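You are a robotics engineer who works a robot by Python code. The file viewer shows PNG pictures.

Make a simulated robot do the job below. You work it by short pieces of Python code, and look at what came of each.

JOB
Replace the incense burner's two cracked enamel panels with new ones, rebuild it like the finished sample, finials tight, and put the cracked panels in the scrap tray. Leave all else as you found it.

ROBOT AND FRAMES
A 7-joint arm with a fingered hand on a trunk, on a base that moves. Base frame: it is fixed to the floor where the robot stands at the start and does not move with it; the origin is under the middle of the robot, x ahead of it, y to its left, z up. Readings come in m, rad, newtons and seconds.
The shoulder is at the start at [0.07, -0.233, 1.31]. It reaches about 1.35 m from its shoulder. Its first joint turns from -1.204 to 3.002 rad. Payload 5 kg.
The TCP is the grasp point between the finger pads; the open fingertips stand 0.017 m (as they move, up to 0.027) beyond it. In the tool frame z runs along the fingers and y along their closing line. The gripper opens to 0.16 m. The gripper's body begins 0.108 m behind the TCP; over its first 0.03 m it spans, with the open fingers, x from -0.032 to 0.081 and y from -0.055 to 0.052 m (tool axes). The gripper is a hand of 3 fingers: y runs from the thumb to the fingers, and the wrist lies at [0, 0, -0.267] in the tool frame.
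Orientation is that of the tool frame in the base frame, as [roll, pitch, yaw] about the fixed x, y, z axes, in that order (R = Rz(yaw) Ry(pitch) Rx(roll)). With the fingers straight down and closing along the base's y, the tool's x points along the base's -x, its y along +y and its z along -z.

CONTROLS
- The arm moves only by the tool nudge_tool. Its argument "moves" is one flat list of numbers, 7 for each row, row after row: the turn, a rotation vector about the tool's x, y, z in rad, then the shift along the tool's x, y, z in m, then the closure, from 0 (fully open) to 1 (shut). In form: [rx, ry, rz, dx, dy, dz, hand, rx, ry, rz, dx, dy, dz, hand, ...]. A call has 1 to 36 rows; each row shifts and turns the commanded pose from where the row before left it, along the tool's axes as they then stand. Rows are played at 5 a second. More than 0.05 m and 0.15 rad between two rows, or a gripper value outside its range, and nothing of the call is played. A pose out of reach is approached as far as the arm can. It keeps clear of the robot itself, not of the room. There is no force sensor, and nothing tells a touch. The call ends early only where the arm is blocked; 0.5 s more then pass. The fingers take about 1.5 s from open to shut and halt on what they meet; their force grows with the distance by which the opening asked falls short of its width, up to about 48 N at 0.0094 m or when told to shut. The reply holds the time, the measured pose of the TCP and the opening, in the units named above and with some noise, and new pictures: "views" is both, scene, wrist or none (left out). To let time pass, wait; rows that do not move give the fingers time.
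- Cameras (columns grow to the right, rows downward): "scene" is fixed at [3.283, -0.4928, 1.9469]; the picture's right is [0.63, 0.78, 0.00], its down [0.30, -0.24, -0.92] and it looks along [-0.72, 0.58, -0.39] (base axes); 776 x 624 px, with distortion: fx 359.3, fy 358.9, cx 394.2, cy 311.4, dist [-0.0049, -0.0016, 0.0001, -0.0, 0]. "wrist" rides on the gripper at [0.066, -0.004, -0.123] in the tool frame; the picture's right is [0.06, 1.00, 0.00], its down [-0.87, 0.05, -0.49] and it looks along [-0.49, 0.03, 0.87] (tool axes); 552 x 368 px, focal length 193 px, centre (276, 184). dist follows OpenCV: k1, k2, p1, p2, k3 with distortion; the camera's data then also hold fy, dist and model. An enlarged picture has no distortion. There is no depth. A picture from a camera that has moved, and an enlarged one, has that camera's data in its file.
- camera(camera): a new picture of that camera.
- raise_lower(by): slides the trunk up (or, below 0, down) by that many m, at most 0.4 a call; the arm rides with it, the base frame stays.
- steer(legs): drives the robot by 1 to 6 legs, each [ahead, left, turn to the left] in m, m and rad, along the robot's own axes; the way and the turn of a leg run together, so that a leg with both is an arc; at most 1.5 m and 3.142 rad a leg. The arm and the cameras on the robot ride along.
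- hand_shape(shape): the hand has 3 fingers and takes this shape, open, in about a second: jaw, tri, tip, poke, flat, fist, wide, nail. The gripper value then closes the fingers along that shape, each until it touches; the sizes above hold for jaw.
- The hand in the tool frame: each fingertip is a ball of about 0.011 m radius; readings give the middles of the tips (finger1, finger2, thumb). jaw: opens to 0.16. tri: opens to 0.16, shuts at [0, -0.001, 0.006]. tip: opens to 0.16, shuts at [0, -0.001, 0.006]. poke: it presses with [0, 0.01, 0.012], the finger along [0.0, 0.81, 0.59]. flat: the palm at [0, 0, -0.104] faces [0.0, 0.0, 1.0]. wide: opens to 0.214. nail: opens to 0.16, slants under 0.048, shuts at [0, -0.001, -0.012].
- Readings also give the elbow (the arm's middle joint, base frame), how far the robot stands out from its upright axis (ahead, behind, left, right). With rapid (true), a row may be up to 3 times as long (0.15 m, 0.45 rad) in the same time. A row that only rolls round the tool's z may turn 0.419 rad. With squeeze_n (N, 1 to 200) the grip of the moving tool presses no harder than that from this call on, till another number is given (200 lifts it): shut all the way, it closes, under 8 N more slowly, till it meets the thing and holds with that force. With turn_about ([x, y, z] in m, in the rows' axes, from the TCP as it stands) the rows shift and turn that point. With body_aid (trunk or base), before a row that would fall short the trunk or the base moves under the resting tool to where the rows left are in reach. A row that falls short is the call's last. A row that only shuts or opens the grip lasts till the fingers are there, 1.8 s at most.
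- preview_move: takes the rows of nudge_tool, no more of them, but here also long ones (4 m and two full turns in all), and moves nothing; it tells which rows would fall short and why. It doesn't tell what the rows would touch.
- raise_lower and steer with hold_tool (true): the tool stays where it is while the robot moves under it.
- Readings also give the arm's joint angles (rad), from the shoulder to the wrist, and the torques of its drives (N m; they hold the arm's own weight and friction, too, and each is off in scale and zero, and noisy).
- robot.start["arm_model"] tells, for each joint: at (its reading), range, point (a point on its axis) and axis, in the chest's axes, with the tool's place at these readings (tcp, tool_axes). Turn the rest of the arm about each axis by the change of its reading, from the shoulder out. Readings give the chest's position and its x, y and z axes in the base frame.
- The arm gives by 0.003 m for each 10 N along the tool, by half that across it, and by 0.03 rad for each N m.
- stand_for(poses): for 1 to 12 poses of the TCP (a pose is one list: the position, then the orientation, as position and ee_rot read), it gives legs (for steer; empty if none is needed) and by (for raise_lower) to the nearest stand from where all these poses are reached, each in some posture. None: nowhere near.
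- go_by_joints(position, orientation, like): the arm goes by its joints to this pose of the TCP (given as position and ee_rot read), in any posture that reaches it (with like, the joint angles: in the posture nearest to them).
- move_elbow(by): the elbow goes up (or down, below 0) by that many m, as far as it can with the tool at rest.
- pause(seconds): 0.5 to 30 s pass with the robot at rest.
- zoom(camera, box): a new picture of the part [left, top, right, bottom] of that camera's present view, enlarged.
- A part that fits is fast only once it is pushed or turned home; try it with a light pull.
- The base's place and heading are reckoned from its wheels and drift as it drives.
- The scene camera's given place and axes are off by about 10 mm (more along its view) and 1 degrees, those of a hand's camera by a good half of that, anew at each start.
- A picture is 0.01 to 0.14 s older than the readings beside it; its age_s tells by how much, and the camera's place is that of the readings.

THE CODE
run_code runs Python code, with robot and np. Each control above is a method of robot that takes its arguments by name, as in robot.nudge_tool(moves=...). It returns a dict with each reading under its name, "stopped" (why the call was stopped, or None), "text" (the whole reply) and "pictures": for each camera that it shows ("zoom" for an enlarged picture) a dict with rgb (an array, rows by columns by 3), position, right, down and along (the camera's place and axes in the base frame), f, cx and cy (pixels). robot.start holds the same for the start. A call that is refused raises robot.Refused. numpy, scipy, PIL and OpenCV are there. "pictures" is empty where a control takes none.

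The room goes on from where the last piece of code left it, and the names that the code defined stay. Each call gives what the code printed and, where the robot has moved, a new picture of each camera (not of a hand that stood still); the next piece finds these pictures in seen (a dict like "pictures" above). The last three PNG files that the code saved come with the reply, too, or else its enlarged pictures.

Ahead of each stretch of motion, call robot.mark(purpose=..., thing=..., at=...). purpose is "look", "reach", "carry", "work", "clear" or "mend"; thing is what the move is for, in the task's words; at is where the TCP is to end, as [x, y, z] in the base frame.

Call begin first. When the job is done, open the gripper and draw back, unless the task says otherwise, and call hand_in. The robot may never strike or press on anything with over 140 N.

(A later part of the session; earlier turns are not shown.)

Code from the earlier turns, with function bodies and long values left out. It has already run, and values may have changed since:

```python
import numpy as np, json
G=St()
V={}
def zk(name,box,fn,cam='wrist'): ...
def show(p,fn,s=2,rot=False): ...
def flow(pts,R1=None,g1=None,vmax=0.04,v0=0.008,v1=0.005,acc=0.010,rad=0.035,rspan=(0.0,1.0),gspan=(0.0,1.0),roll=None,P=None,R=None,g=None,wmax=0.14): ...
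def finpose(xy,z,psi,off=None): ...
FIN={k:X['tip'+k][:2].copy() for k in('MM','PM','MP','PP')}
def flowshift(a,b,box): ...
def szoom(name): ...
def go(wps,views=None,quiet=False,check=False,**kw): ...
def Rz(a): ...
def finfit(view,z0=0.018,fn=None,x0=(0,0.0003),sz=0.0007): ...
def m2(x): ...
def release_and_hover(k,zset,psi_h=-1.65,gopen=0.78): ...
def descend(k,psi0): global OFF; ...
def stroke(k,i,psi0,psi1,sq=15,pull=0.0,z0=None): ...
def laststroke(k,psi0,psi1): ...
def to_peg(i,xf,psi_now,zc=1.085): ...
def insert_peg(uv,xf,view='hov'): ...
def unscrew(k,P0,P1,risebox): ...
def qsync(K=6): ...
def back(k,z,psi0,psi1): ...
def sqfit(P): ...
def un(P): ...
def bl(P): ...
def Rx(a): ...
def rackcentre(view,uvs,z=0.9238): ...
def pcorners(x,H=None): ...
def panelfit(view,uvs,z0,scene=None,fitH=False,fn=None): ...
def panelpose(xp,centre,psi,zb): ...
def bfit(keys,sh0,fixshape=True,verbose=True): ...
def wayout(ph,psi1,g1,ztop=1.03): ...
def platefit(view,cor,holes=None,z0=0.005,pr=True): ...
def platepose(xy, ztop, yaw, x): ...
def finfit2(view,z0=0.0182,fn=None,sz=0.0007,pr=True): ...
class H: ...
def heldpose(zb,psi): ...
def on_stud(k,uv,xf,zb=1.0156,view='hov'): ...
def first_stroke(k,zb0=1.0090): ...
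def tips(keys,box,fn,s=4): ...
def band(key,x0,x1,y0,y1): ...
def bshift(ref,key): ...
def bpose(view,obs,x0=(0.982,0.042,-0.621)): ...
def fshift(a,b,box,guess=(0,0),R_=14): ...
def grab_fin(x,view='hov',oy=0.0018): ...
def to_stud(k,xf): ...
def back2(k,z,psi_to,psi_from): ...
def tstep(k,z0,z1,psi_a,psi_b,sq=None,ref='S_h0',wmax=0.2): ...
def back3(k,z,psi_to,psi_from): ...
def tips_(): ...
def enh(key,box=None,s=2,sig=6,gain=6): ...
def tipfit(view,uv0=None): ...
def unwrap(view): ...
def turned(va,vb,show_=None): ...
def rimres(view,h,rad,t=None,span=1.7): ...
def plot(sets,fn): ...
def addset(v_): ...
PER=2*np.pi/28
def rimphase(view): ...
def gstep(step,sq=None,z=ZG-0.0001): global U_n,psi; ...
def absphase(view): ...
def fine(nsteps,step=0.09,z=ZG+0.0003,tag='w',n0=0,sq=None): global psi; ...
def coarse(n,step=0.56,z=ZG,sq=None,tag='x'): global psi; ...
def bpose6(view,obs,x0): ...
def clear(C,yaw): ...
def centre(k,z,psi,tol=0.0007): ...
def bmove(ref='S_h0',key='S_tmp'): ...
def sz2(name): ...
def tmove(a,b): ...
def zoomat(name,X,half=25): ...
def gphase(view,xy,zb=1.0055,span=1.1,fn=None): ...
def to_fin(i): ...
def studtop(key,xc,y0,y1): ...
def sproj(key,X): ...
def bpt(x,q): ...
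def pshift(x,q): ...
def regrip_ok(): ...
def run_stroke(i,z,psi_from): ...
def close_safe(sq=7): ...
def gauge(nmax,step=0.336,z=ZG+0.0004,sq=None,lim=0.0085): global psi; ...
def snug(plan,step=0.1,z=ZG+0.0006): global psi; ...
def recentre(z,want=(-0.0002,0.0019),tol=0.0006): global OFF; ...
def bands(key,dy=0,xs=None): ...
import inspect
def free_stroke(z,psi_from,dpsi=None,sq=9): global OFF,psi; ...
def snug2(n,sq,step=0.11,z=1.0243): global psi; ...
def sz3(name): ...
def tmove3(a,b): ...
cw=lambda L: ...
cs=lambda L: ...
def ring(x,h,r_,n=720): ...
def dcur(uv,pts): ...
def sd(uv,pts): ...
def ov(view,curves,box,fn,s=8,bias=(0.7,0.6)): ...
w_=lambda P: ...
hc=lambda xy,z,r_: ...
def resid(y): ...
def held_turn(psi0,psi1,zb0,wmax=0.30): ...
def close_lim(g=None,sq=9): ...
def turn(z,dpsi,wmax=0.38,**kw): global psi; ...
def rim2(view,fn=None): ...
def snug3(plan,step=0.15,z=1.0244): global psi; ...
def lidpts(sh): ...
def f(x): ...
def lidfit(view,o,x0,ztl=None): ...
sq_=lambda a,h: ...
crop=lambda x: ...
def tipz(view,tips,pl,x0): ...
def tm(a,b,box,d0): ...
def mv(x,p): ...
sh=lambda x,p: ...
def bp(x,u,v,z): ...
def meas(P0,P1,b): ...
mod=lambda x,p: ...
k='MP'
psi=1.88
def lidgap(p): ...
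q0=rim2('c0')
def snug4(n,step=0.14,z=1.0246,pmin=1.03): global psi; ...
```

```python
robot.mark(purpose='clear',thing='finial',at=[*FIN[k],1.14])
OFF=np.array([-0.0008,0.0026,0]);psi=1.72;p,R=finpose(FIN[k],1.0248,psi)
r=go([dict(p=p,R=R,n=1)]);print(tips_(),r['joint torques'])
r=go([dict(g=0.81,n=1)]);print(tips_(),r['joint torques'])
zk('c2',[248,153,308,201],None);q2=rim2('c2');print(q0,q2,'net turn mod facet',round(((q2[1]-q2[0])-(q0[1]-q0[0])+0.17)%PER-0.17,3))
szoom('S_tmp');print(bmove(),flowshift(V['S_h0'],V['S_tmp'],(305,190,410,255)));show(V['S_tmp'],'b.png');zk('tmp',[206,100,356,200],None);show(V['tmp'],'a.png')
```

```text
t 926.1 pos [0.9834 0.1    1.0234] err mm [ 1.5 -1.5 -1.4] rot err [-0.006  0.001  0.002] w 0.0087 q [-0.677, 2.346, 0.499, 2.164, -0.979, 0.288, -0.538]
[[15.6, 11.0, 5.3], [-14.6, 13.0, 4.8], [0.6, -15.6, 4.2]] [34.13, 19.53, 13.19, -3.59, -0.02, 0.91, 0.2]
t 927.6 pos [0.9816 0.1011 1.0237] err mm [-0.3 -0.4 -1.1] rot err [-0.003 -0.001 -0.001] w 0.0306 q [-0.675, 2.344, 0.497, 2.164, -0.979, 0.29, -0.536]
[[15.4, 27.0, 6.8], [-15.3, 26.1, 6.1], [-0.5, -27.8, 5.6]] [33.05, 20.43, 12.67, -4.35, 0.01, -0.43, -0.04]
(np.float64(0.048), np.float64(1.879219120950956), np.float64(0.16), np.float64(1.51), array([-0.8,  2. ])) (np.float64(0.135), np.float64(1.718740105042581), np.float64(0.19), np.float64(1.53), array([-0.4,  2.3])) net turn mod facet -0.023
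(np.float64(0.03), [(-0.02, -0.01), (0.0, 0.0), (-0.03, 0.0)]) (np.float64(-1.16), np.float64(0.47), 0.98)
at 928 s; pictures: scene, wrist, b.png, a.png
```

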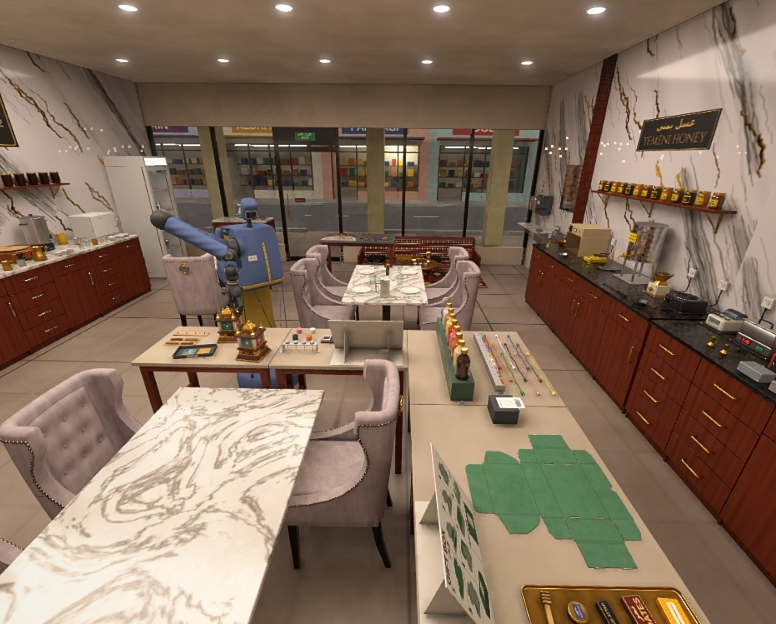

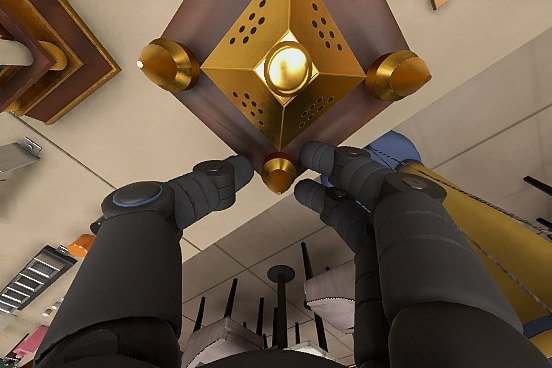

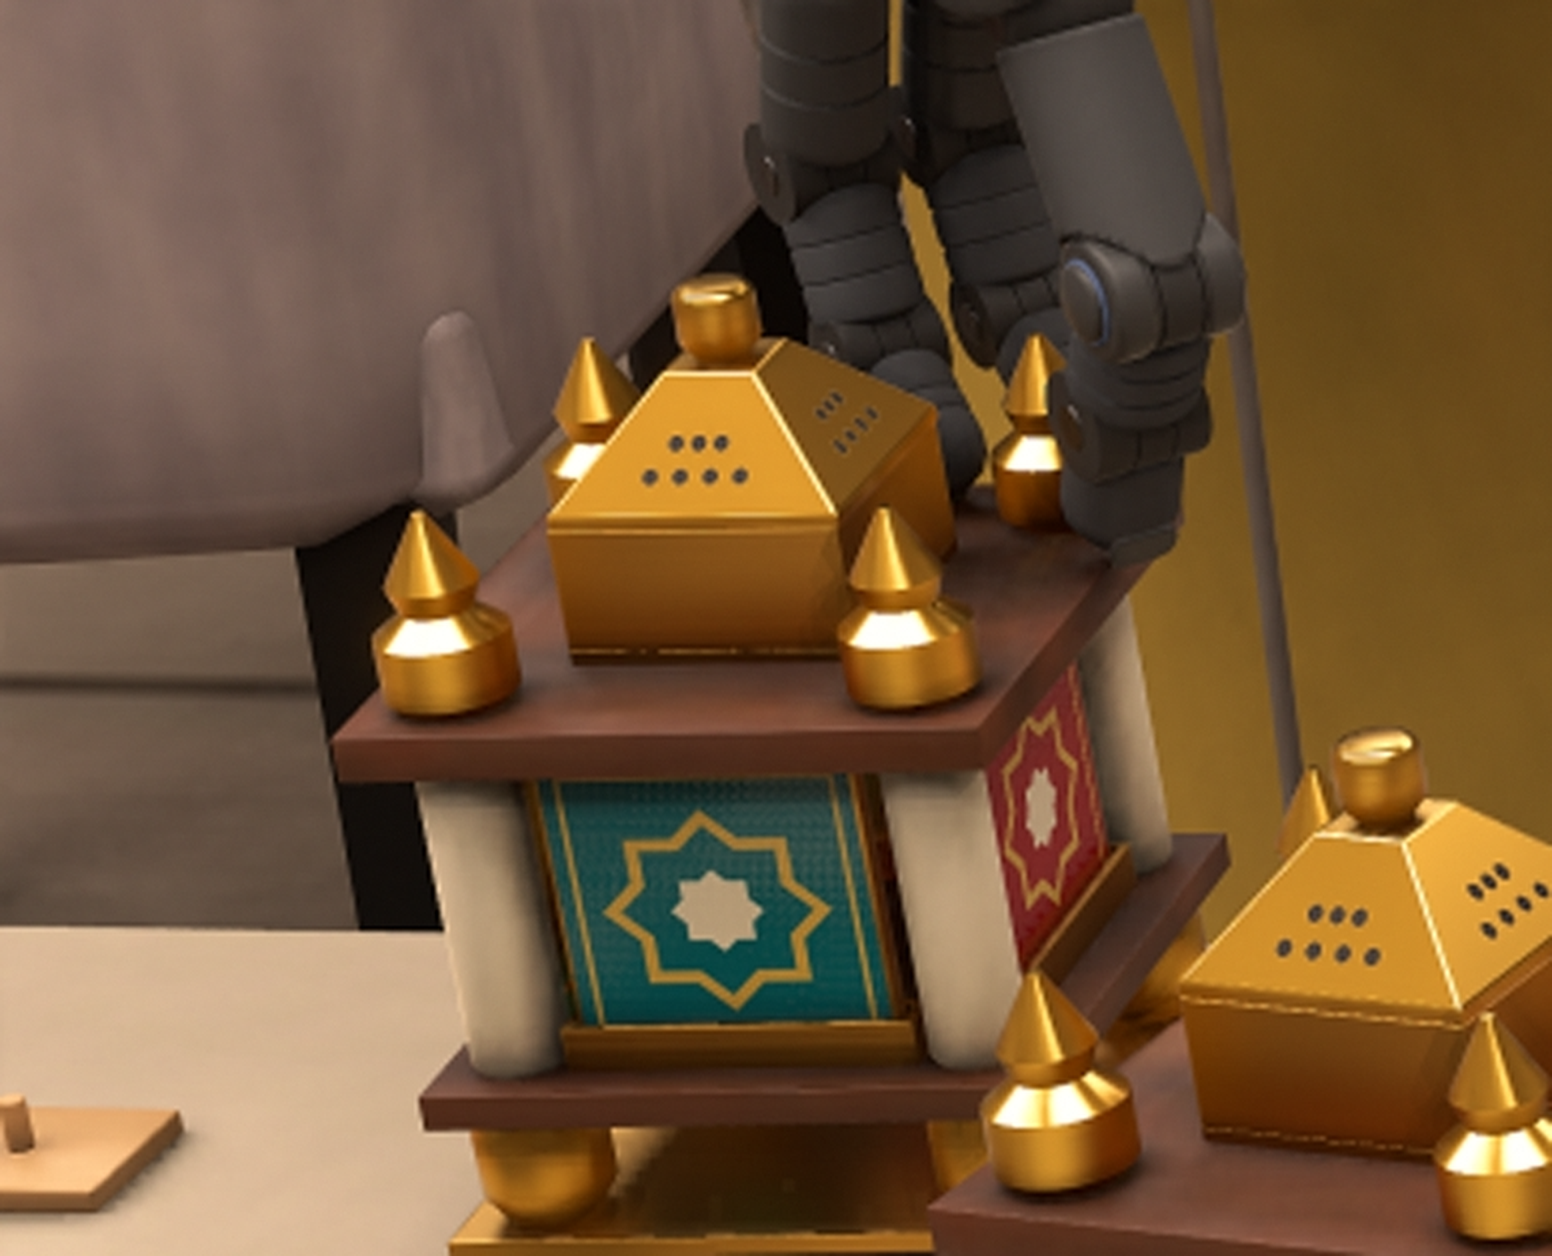

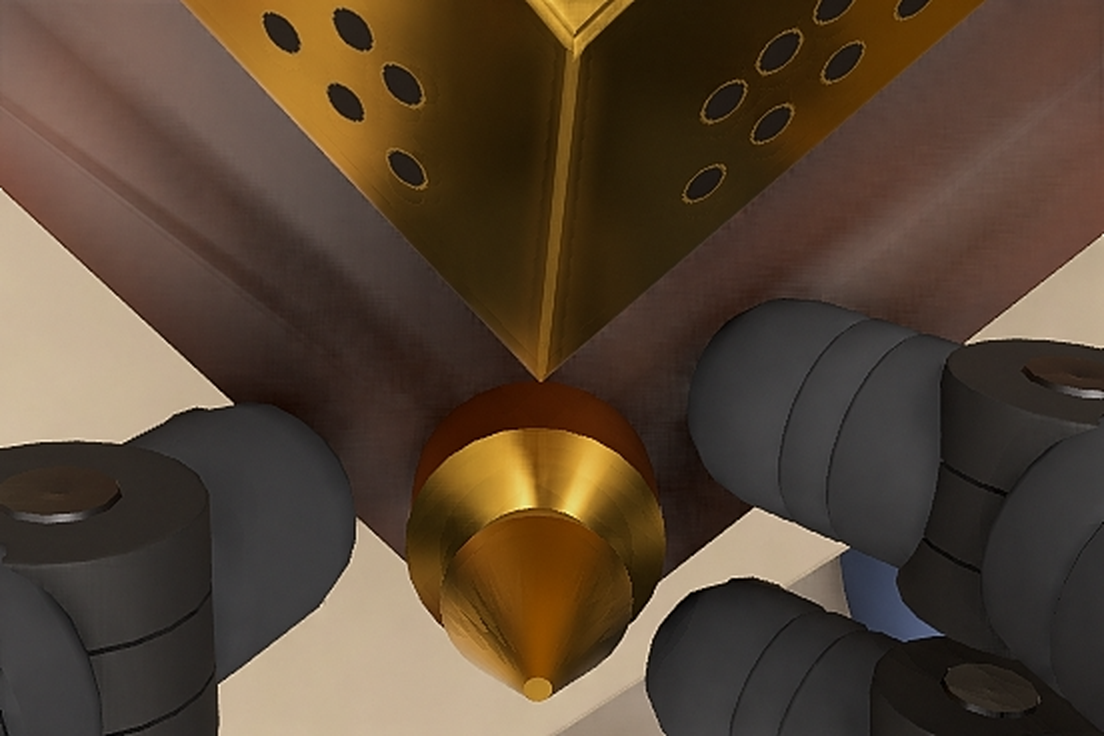

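```python
qsync();pe_=np.array([0.82,0.06,1.17]);robot.mark(purpose='clear',thing='finial',at=list(pe_))
w=flow([[G.P[0],G.P[1],1.15],pe_],g1=0.0,rad=0.04,gspan=(0.36,0.9),vmax=0.032,v0=0.004,v1=0.005,acc=0.006)
r=go(w+[dict(n=1)],check=True);print(tips_())
szoom('S_fin');show(V['S_fin'],'a.png');print(bmove('S_end','S_fin'))
for n_,b_ in {'MM':(280,165,305,200),'PM':(185,255,260,355),'PP':(420,255,490,350),'MP':(495,165,565,262),'lid':(305,190,410,255)}.items(): print(n_,tm('S_end','S_fin',b_,[0,0]).round(2))
V['S_w']=robot.zoom(camera='scene',box=[150,285,290,380])['pictures']['zoom'];show(V['S_w'],'b.png')
```

```text
t 930.7 pos [0.8192 0.0616 1.1691] err mm [-0.8  1.6 -0.9] rot err [-0.002  0.003 -0.001] w 0.1577 q [-0.124, 2.183, 0.382, 2.442, -1.203, 0.536, -0.534]
[[15.0, 89.2, 6.2], [-15.5, 90.5, 5.7], [0.0, -91.3, 5.3]]
(np.float64(0.022360679774997897), [(-0.03, -0.0), (0.02, -0.0), (-0.02, -0.01)])
MM [-0.01 -0.13]
PM [ 0.01 -0.01]
PP [ 0.02 -0.01]
MP [-0.02 -0.02]
lid [-1.18  0.41]
at 931 s; pictures: scene, wrist, a.png, b.png
```

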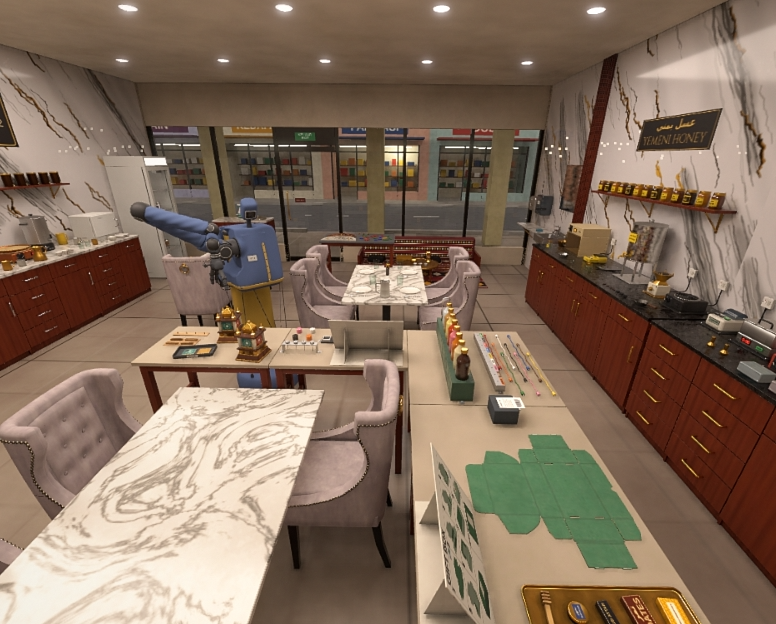

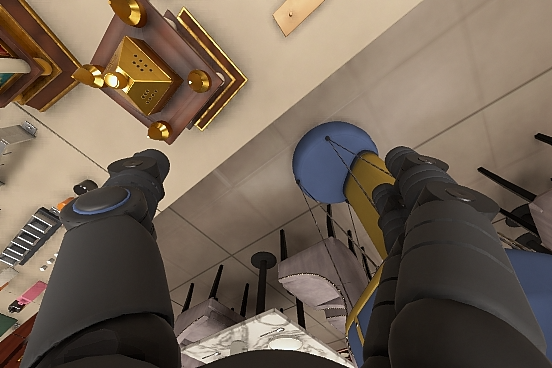

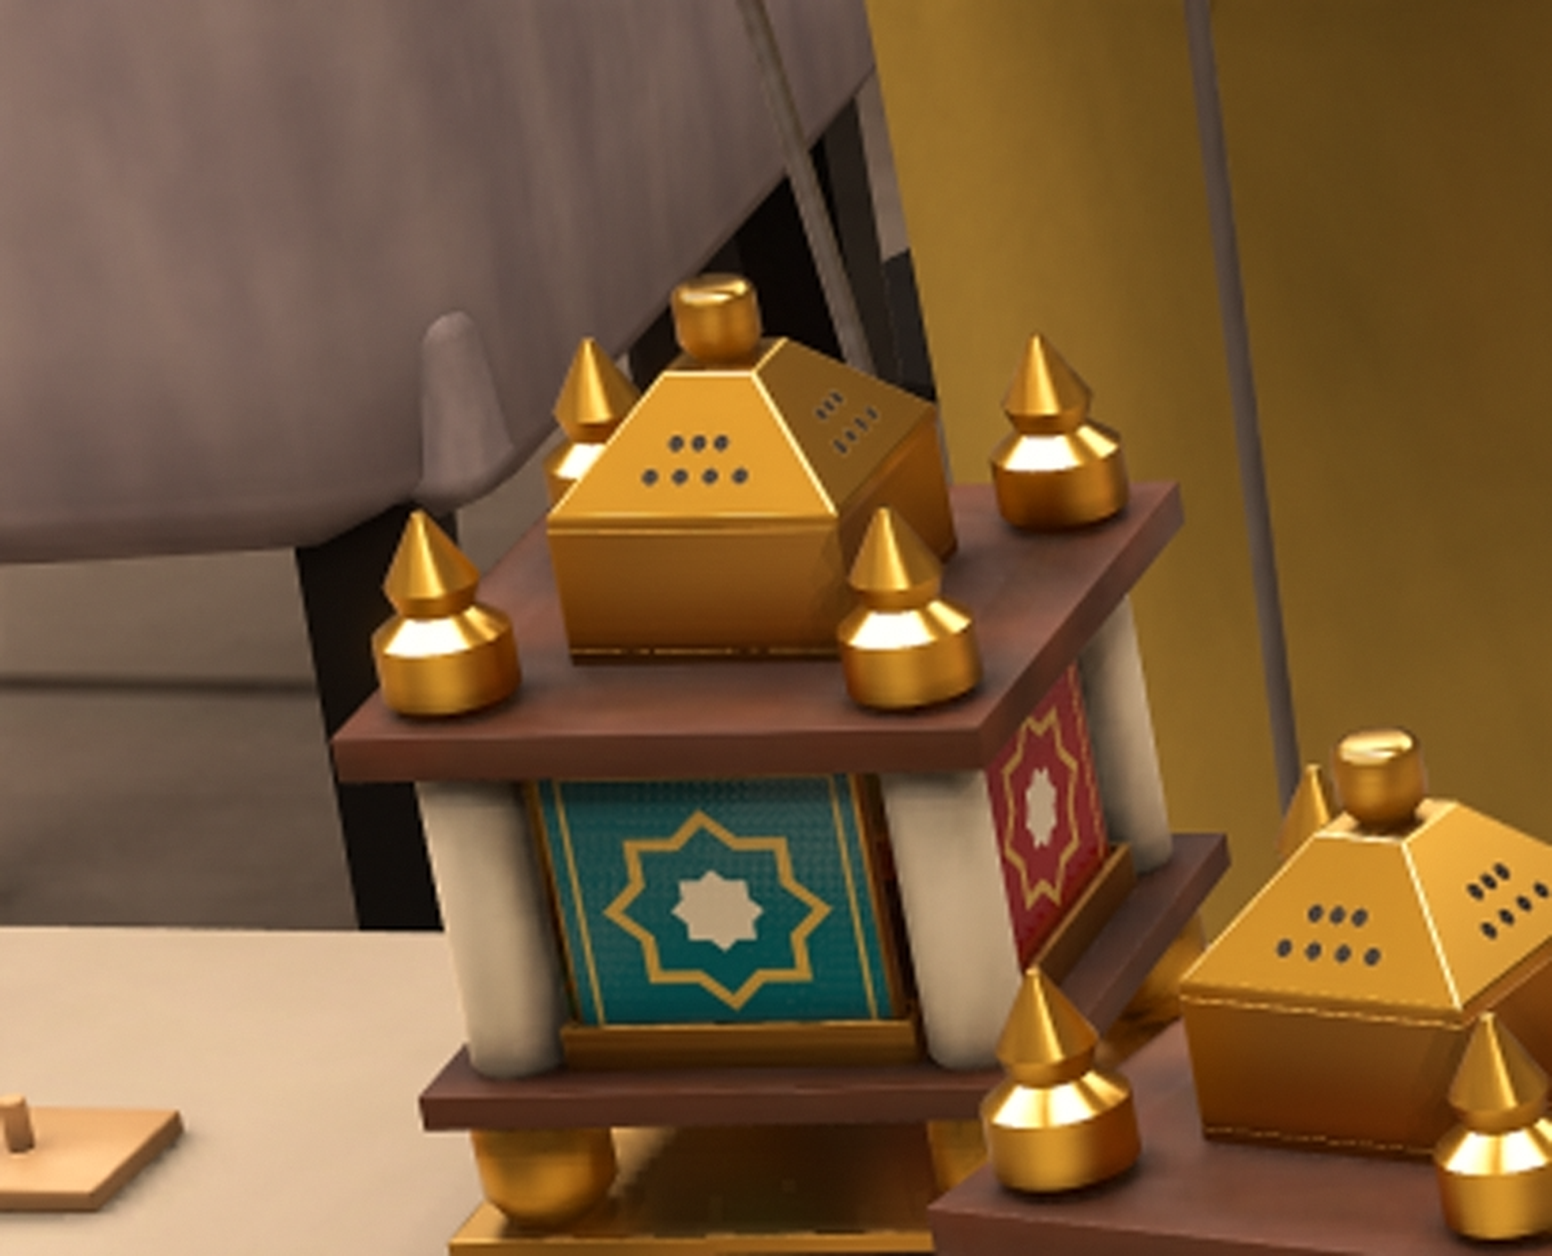

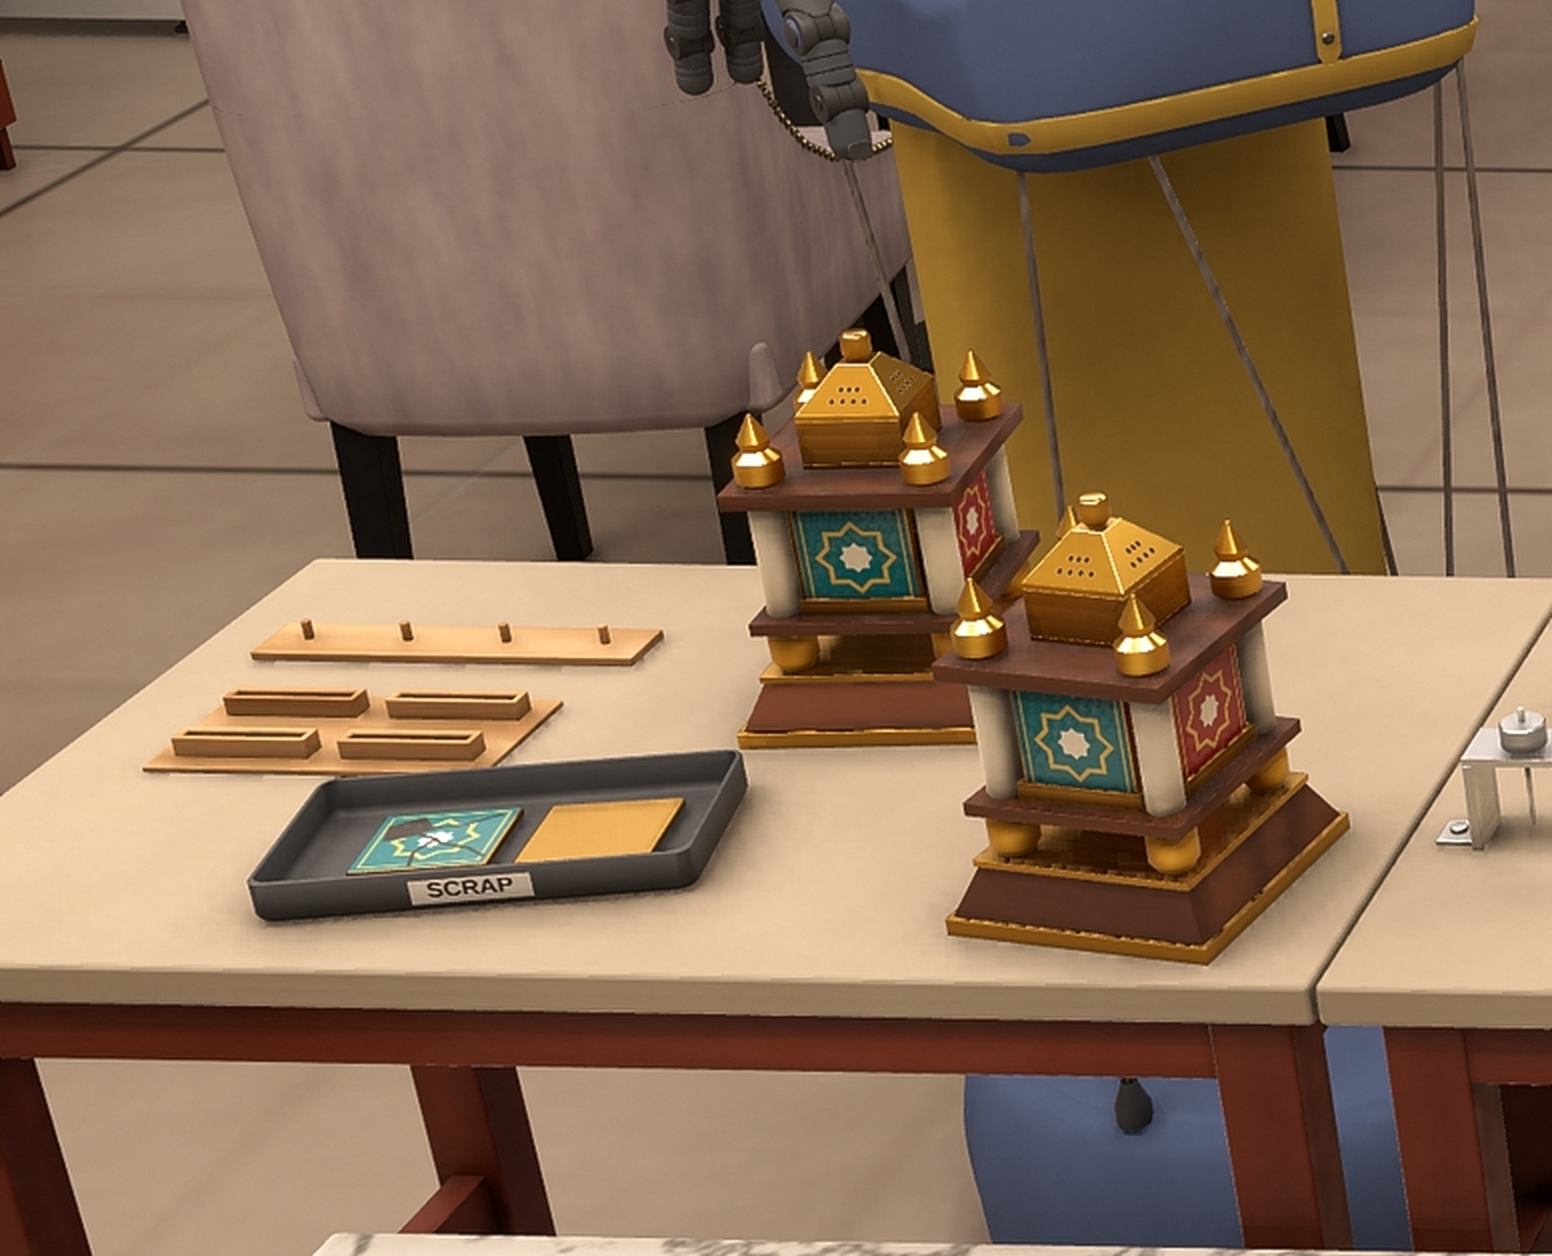

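Request:
hand_in()

```text
Handed in.
```

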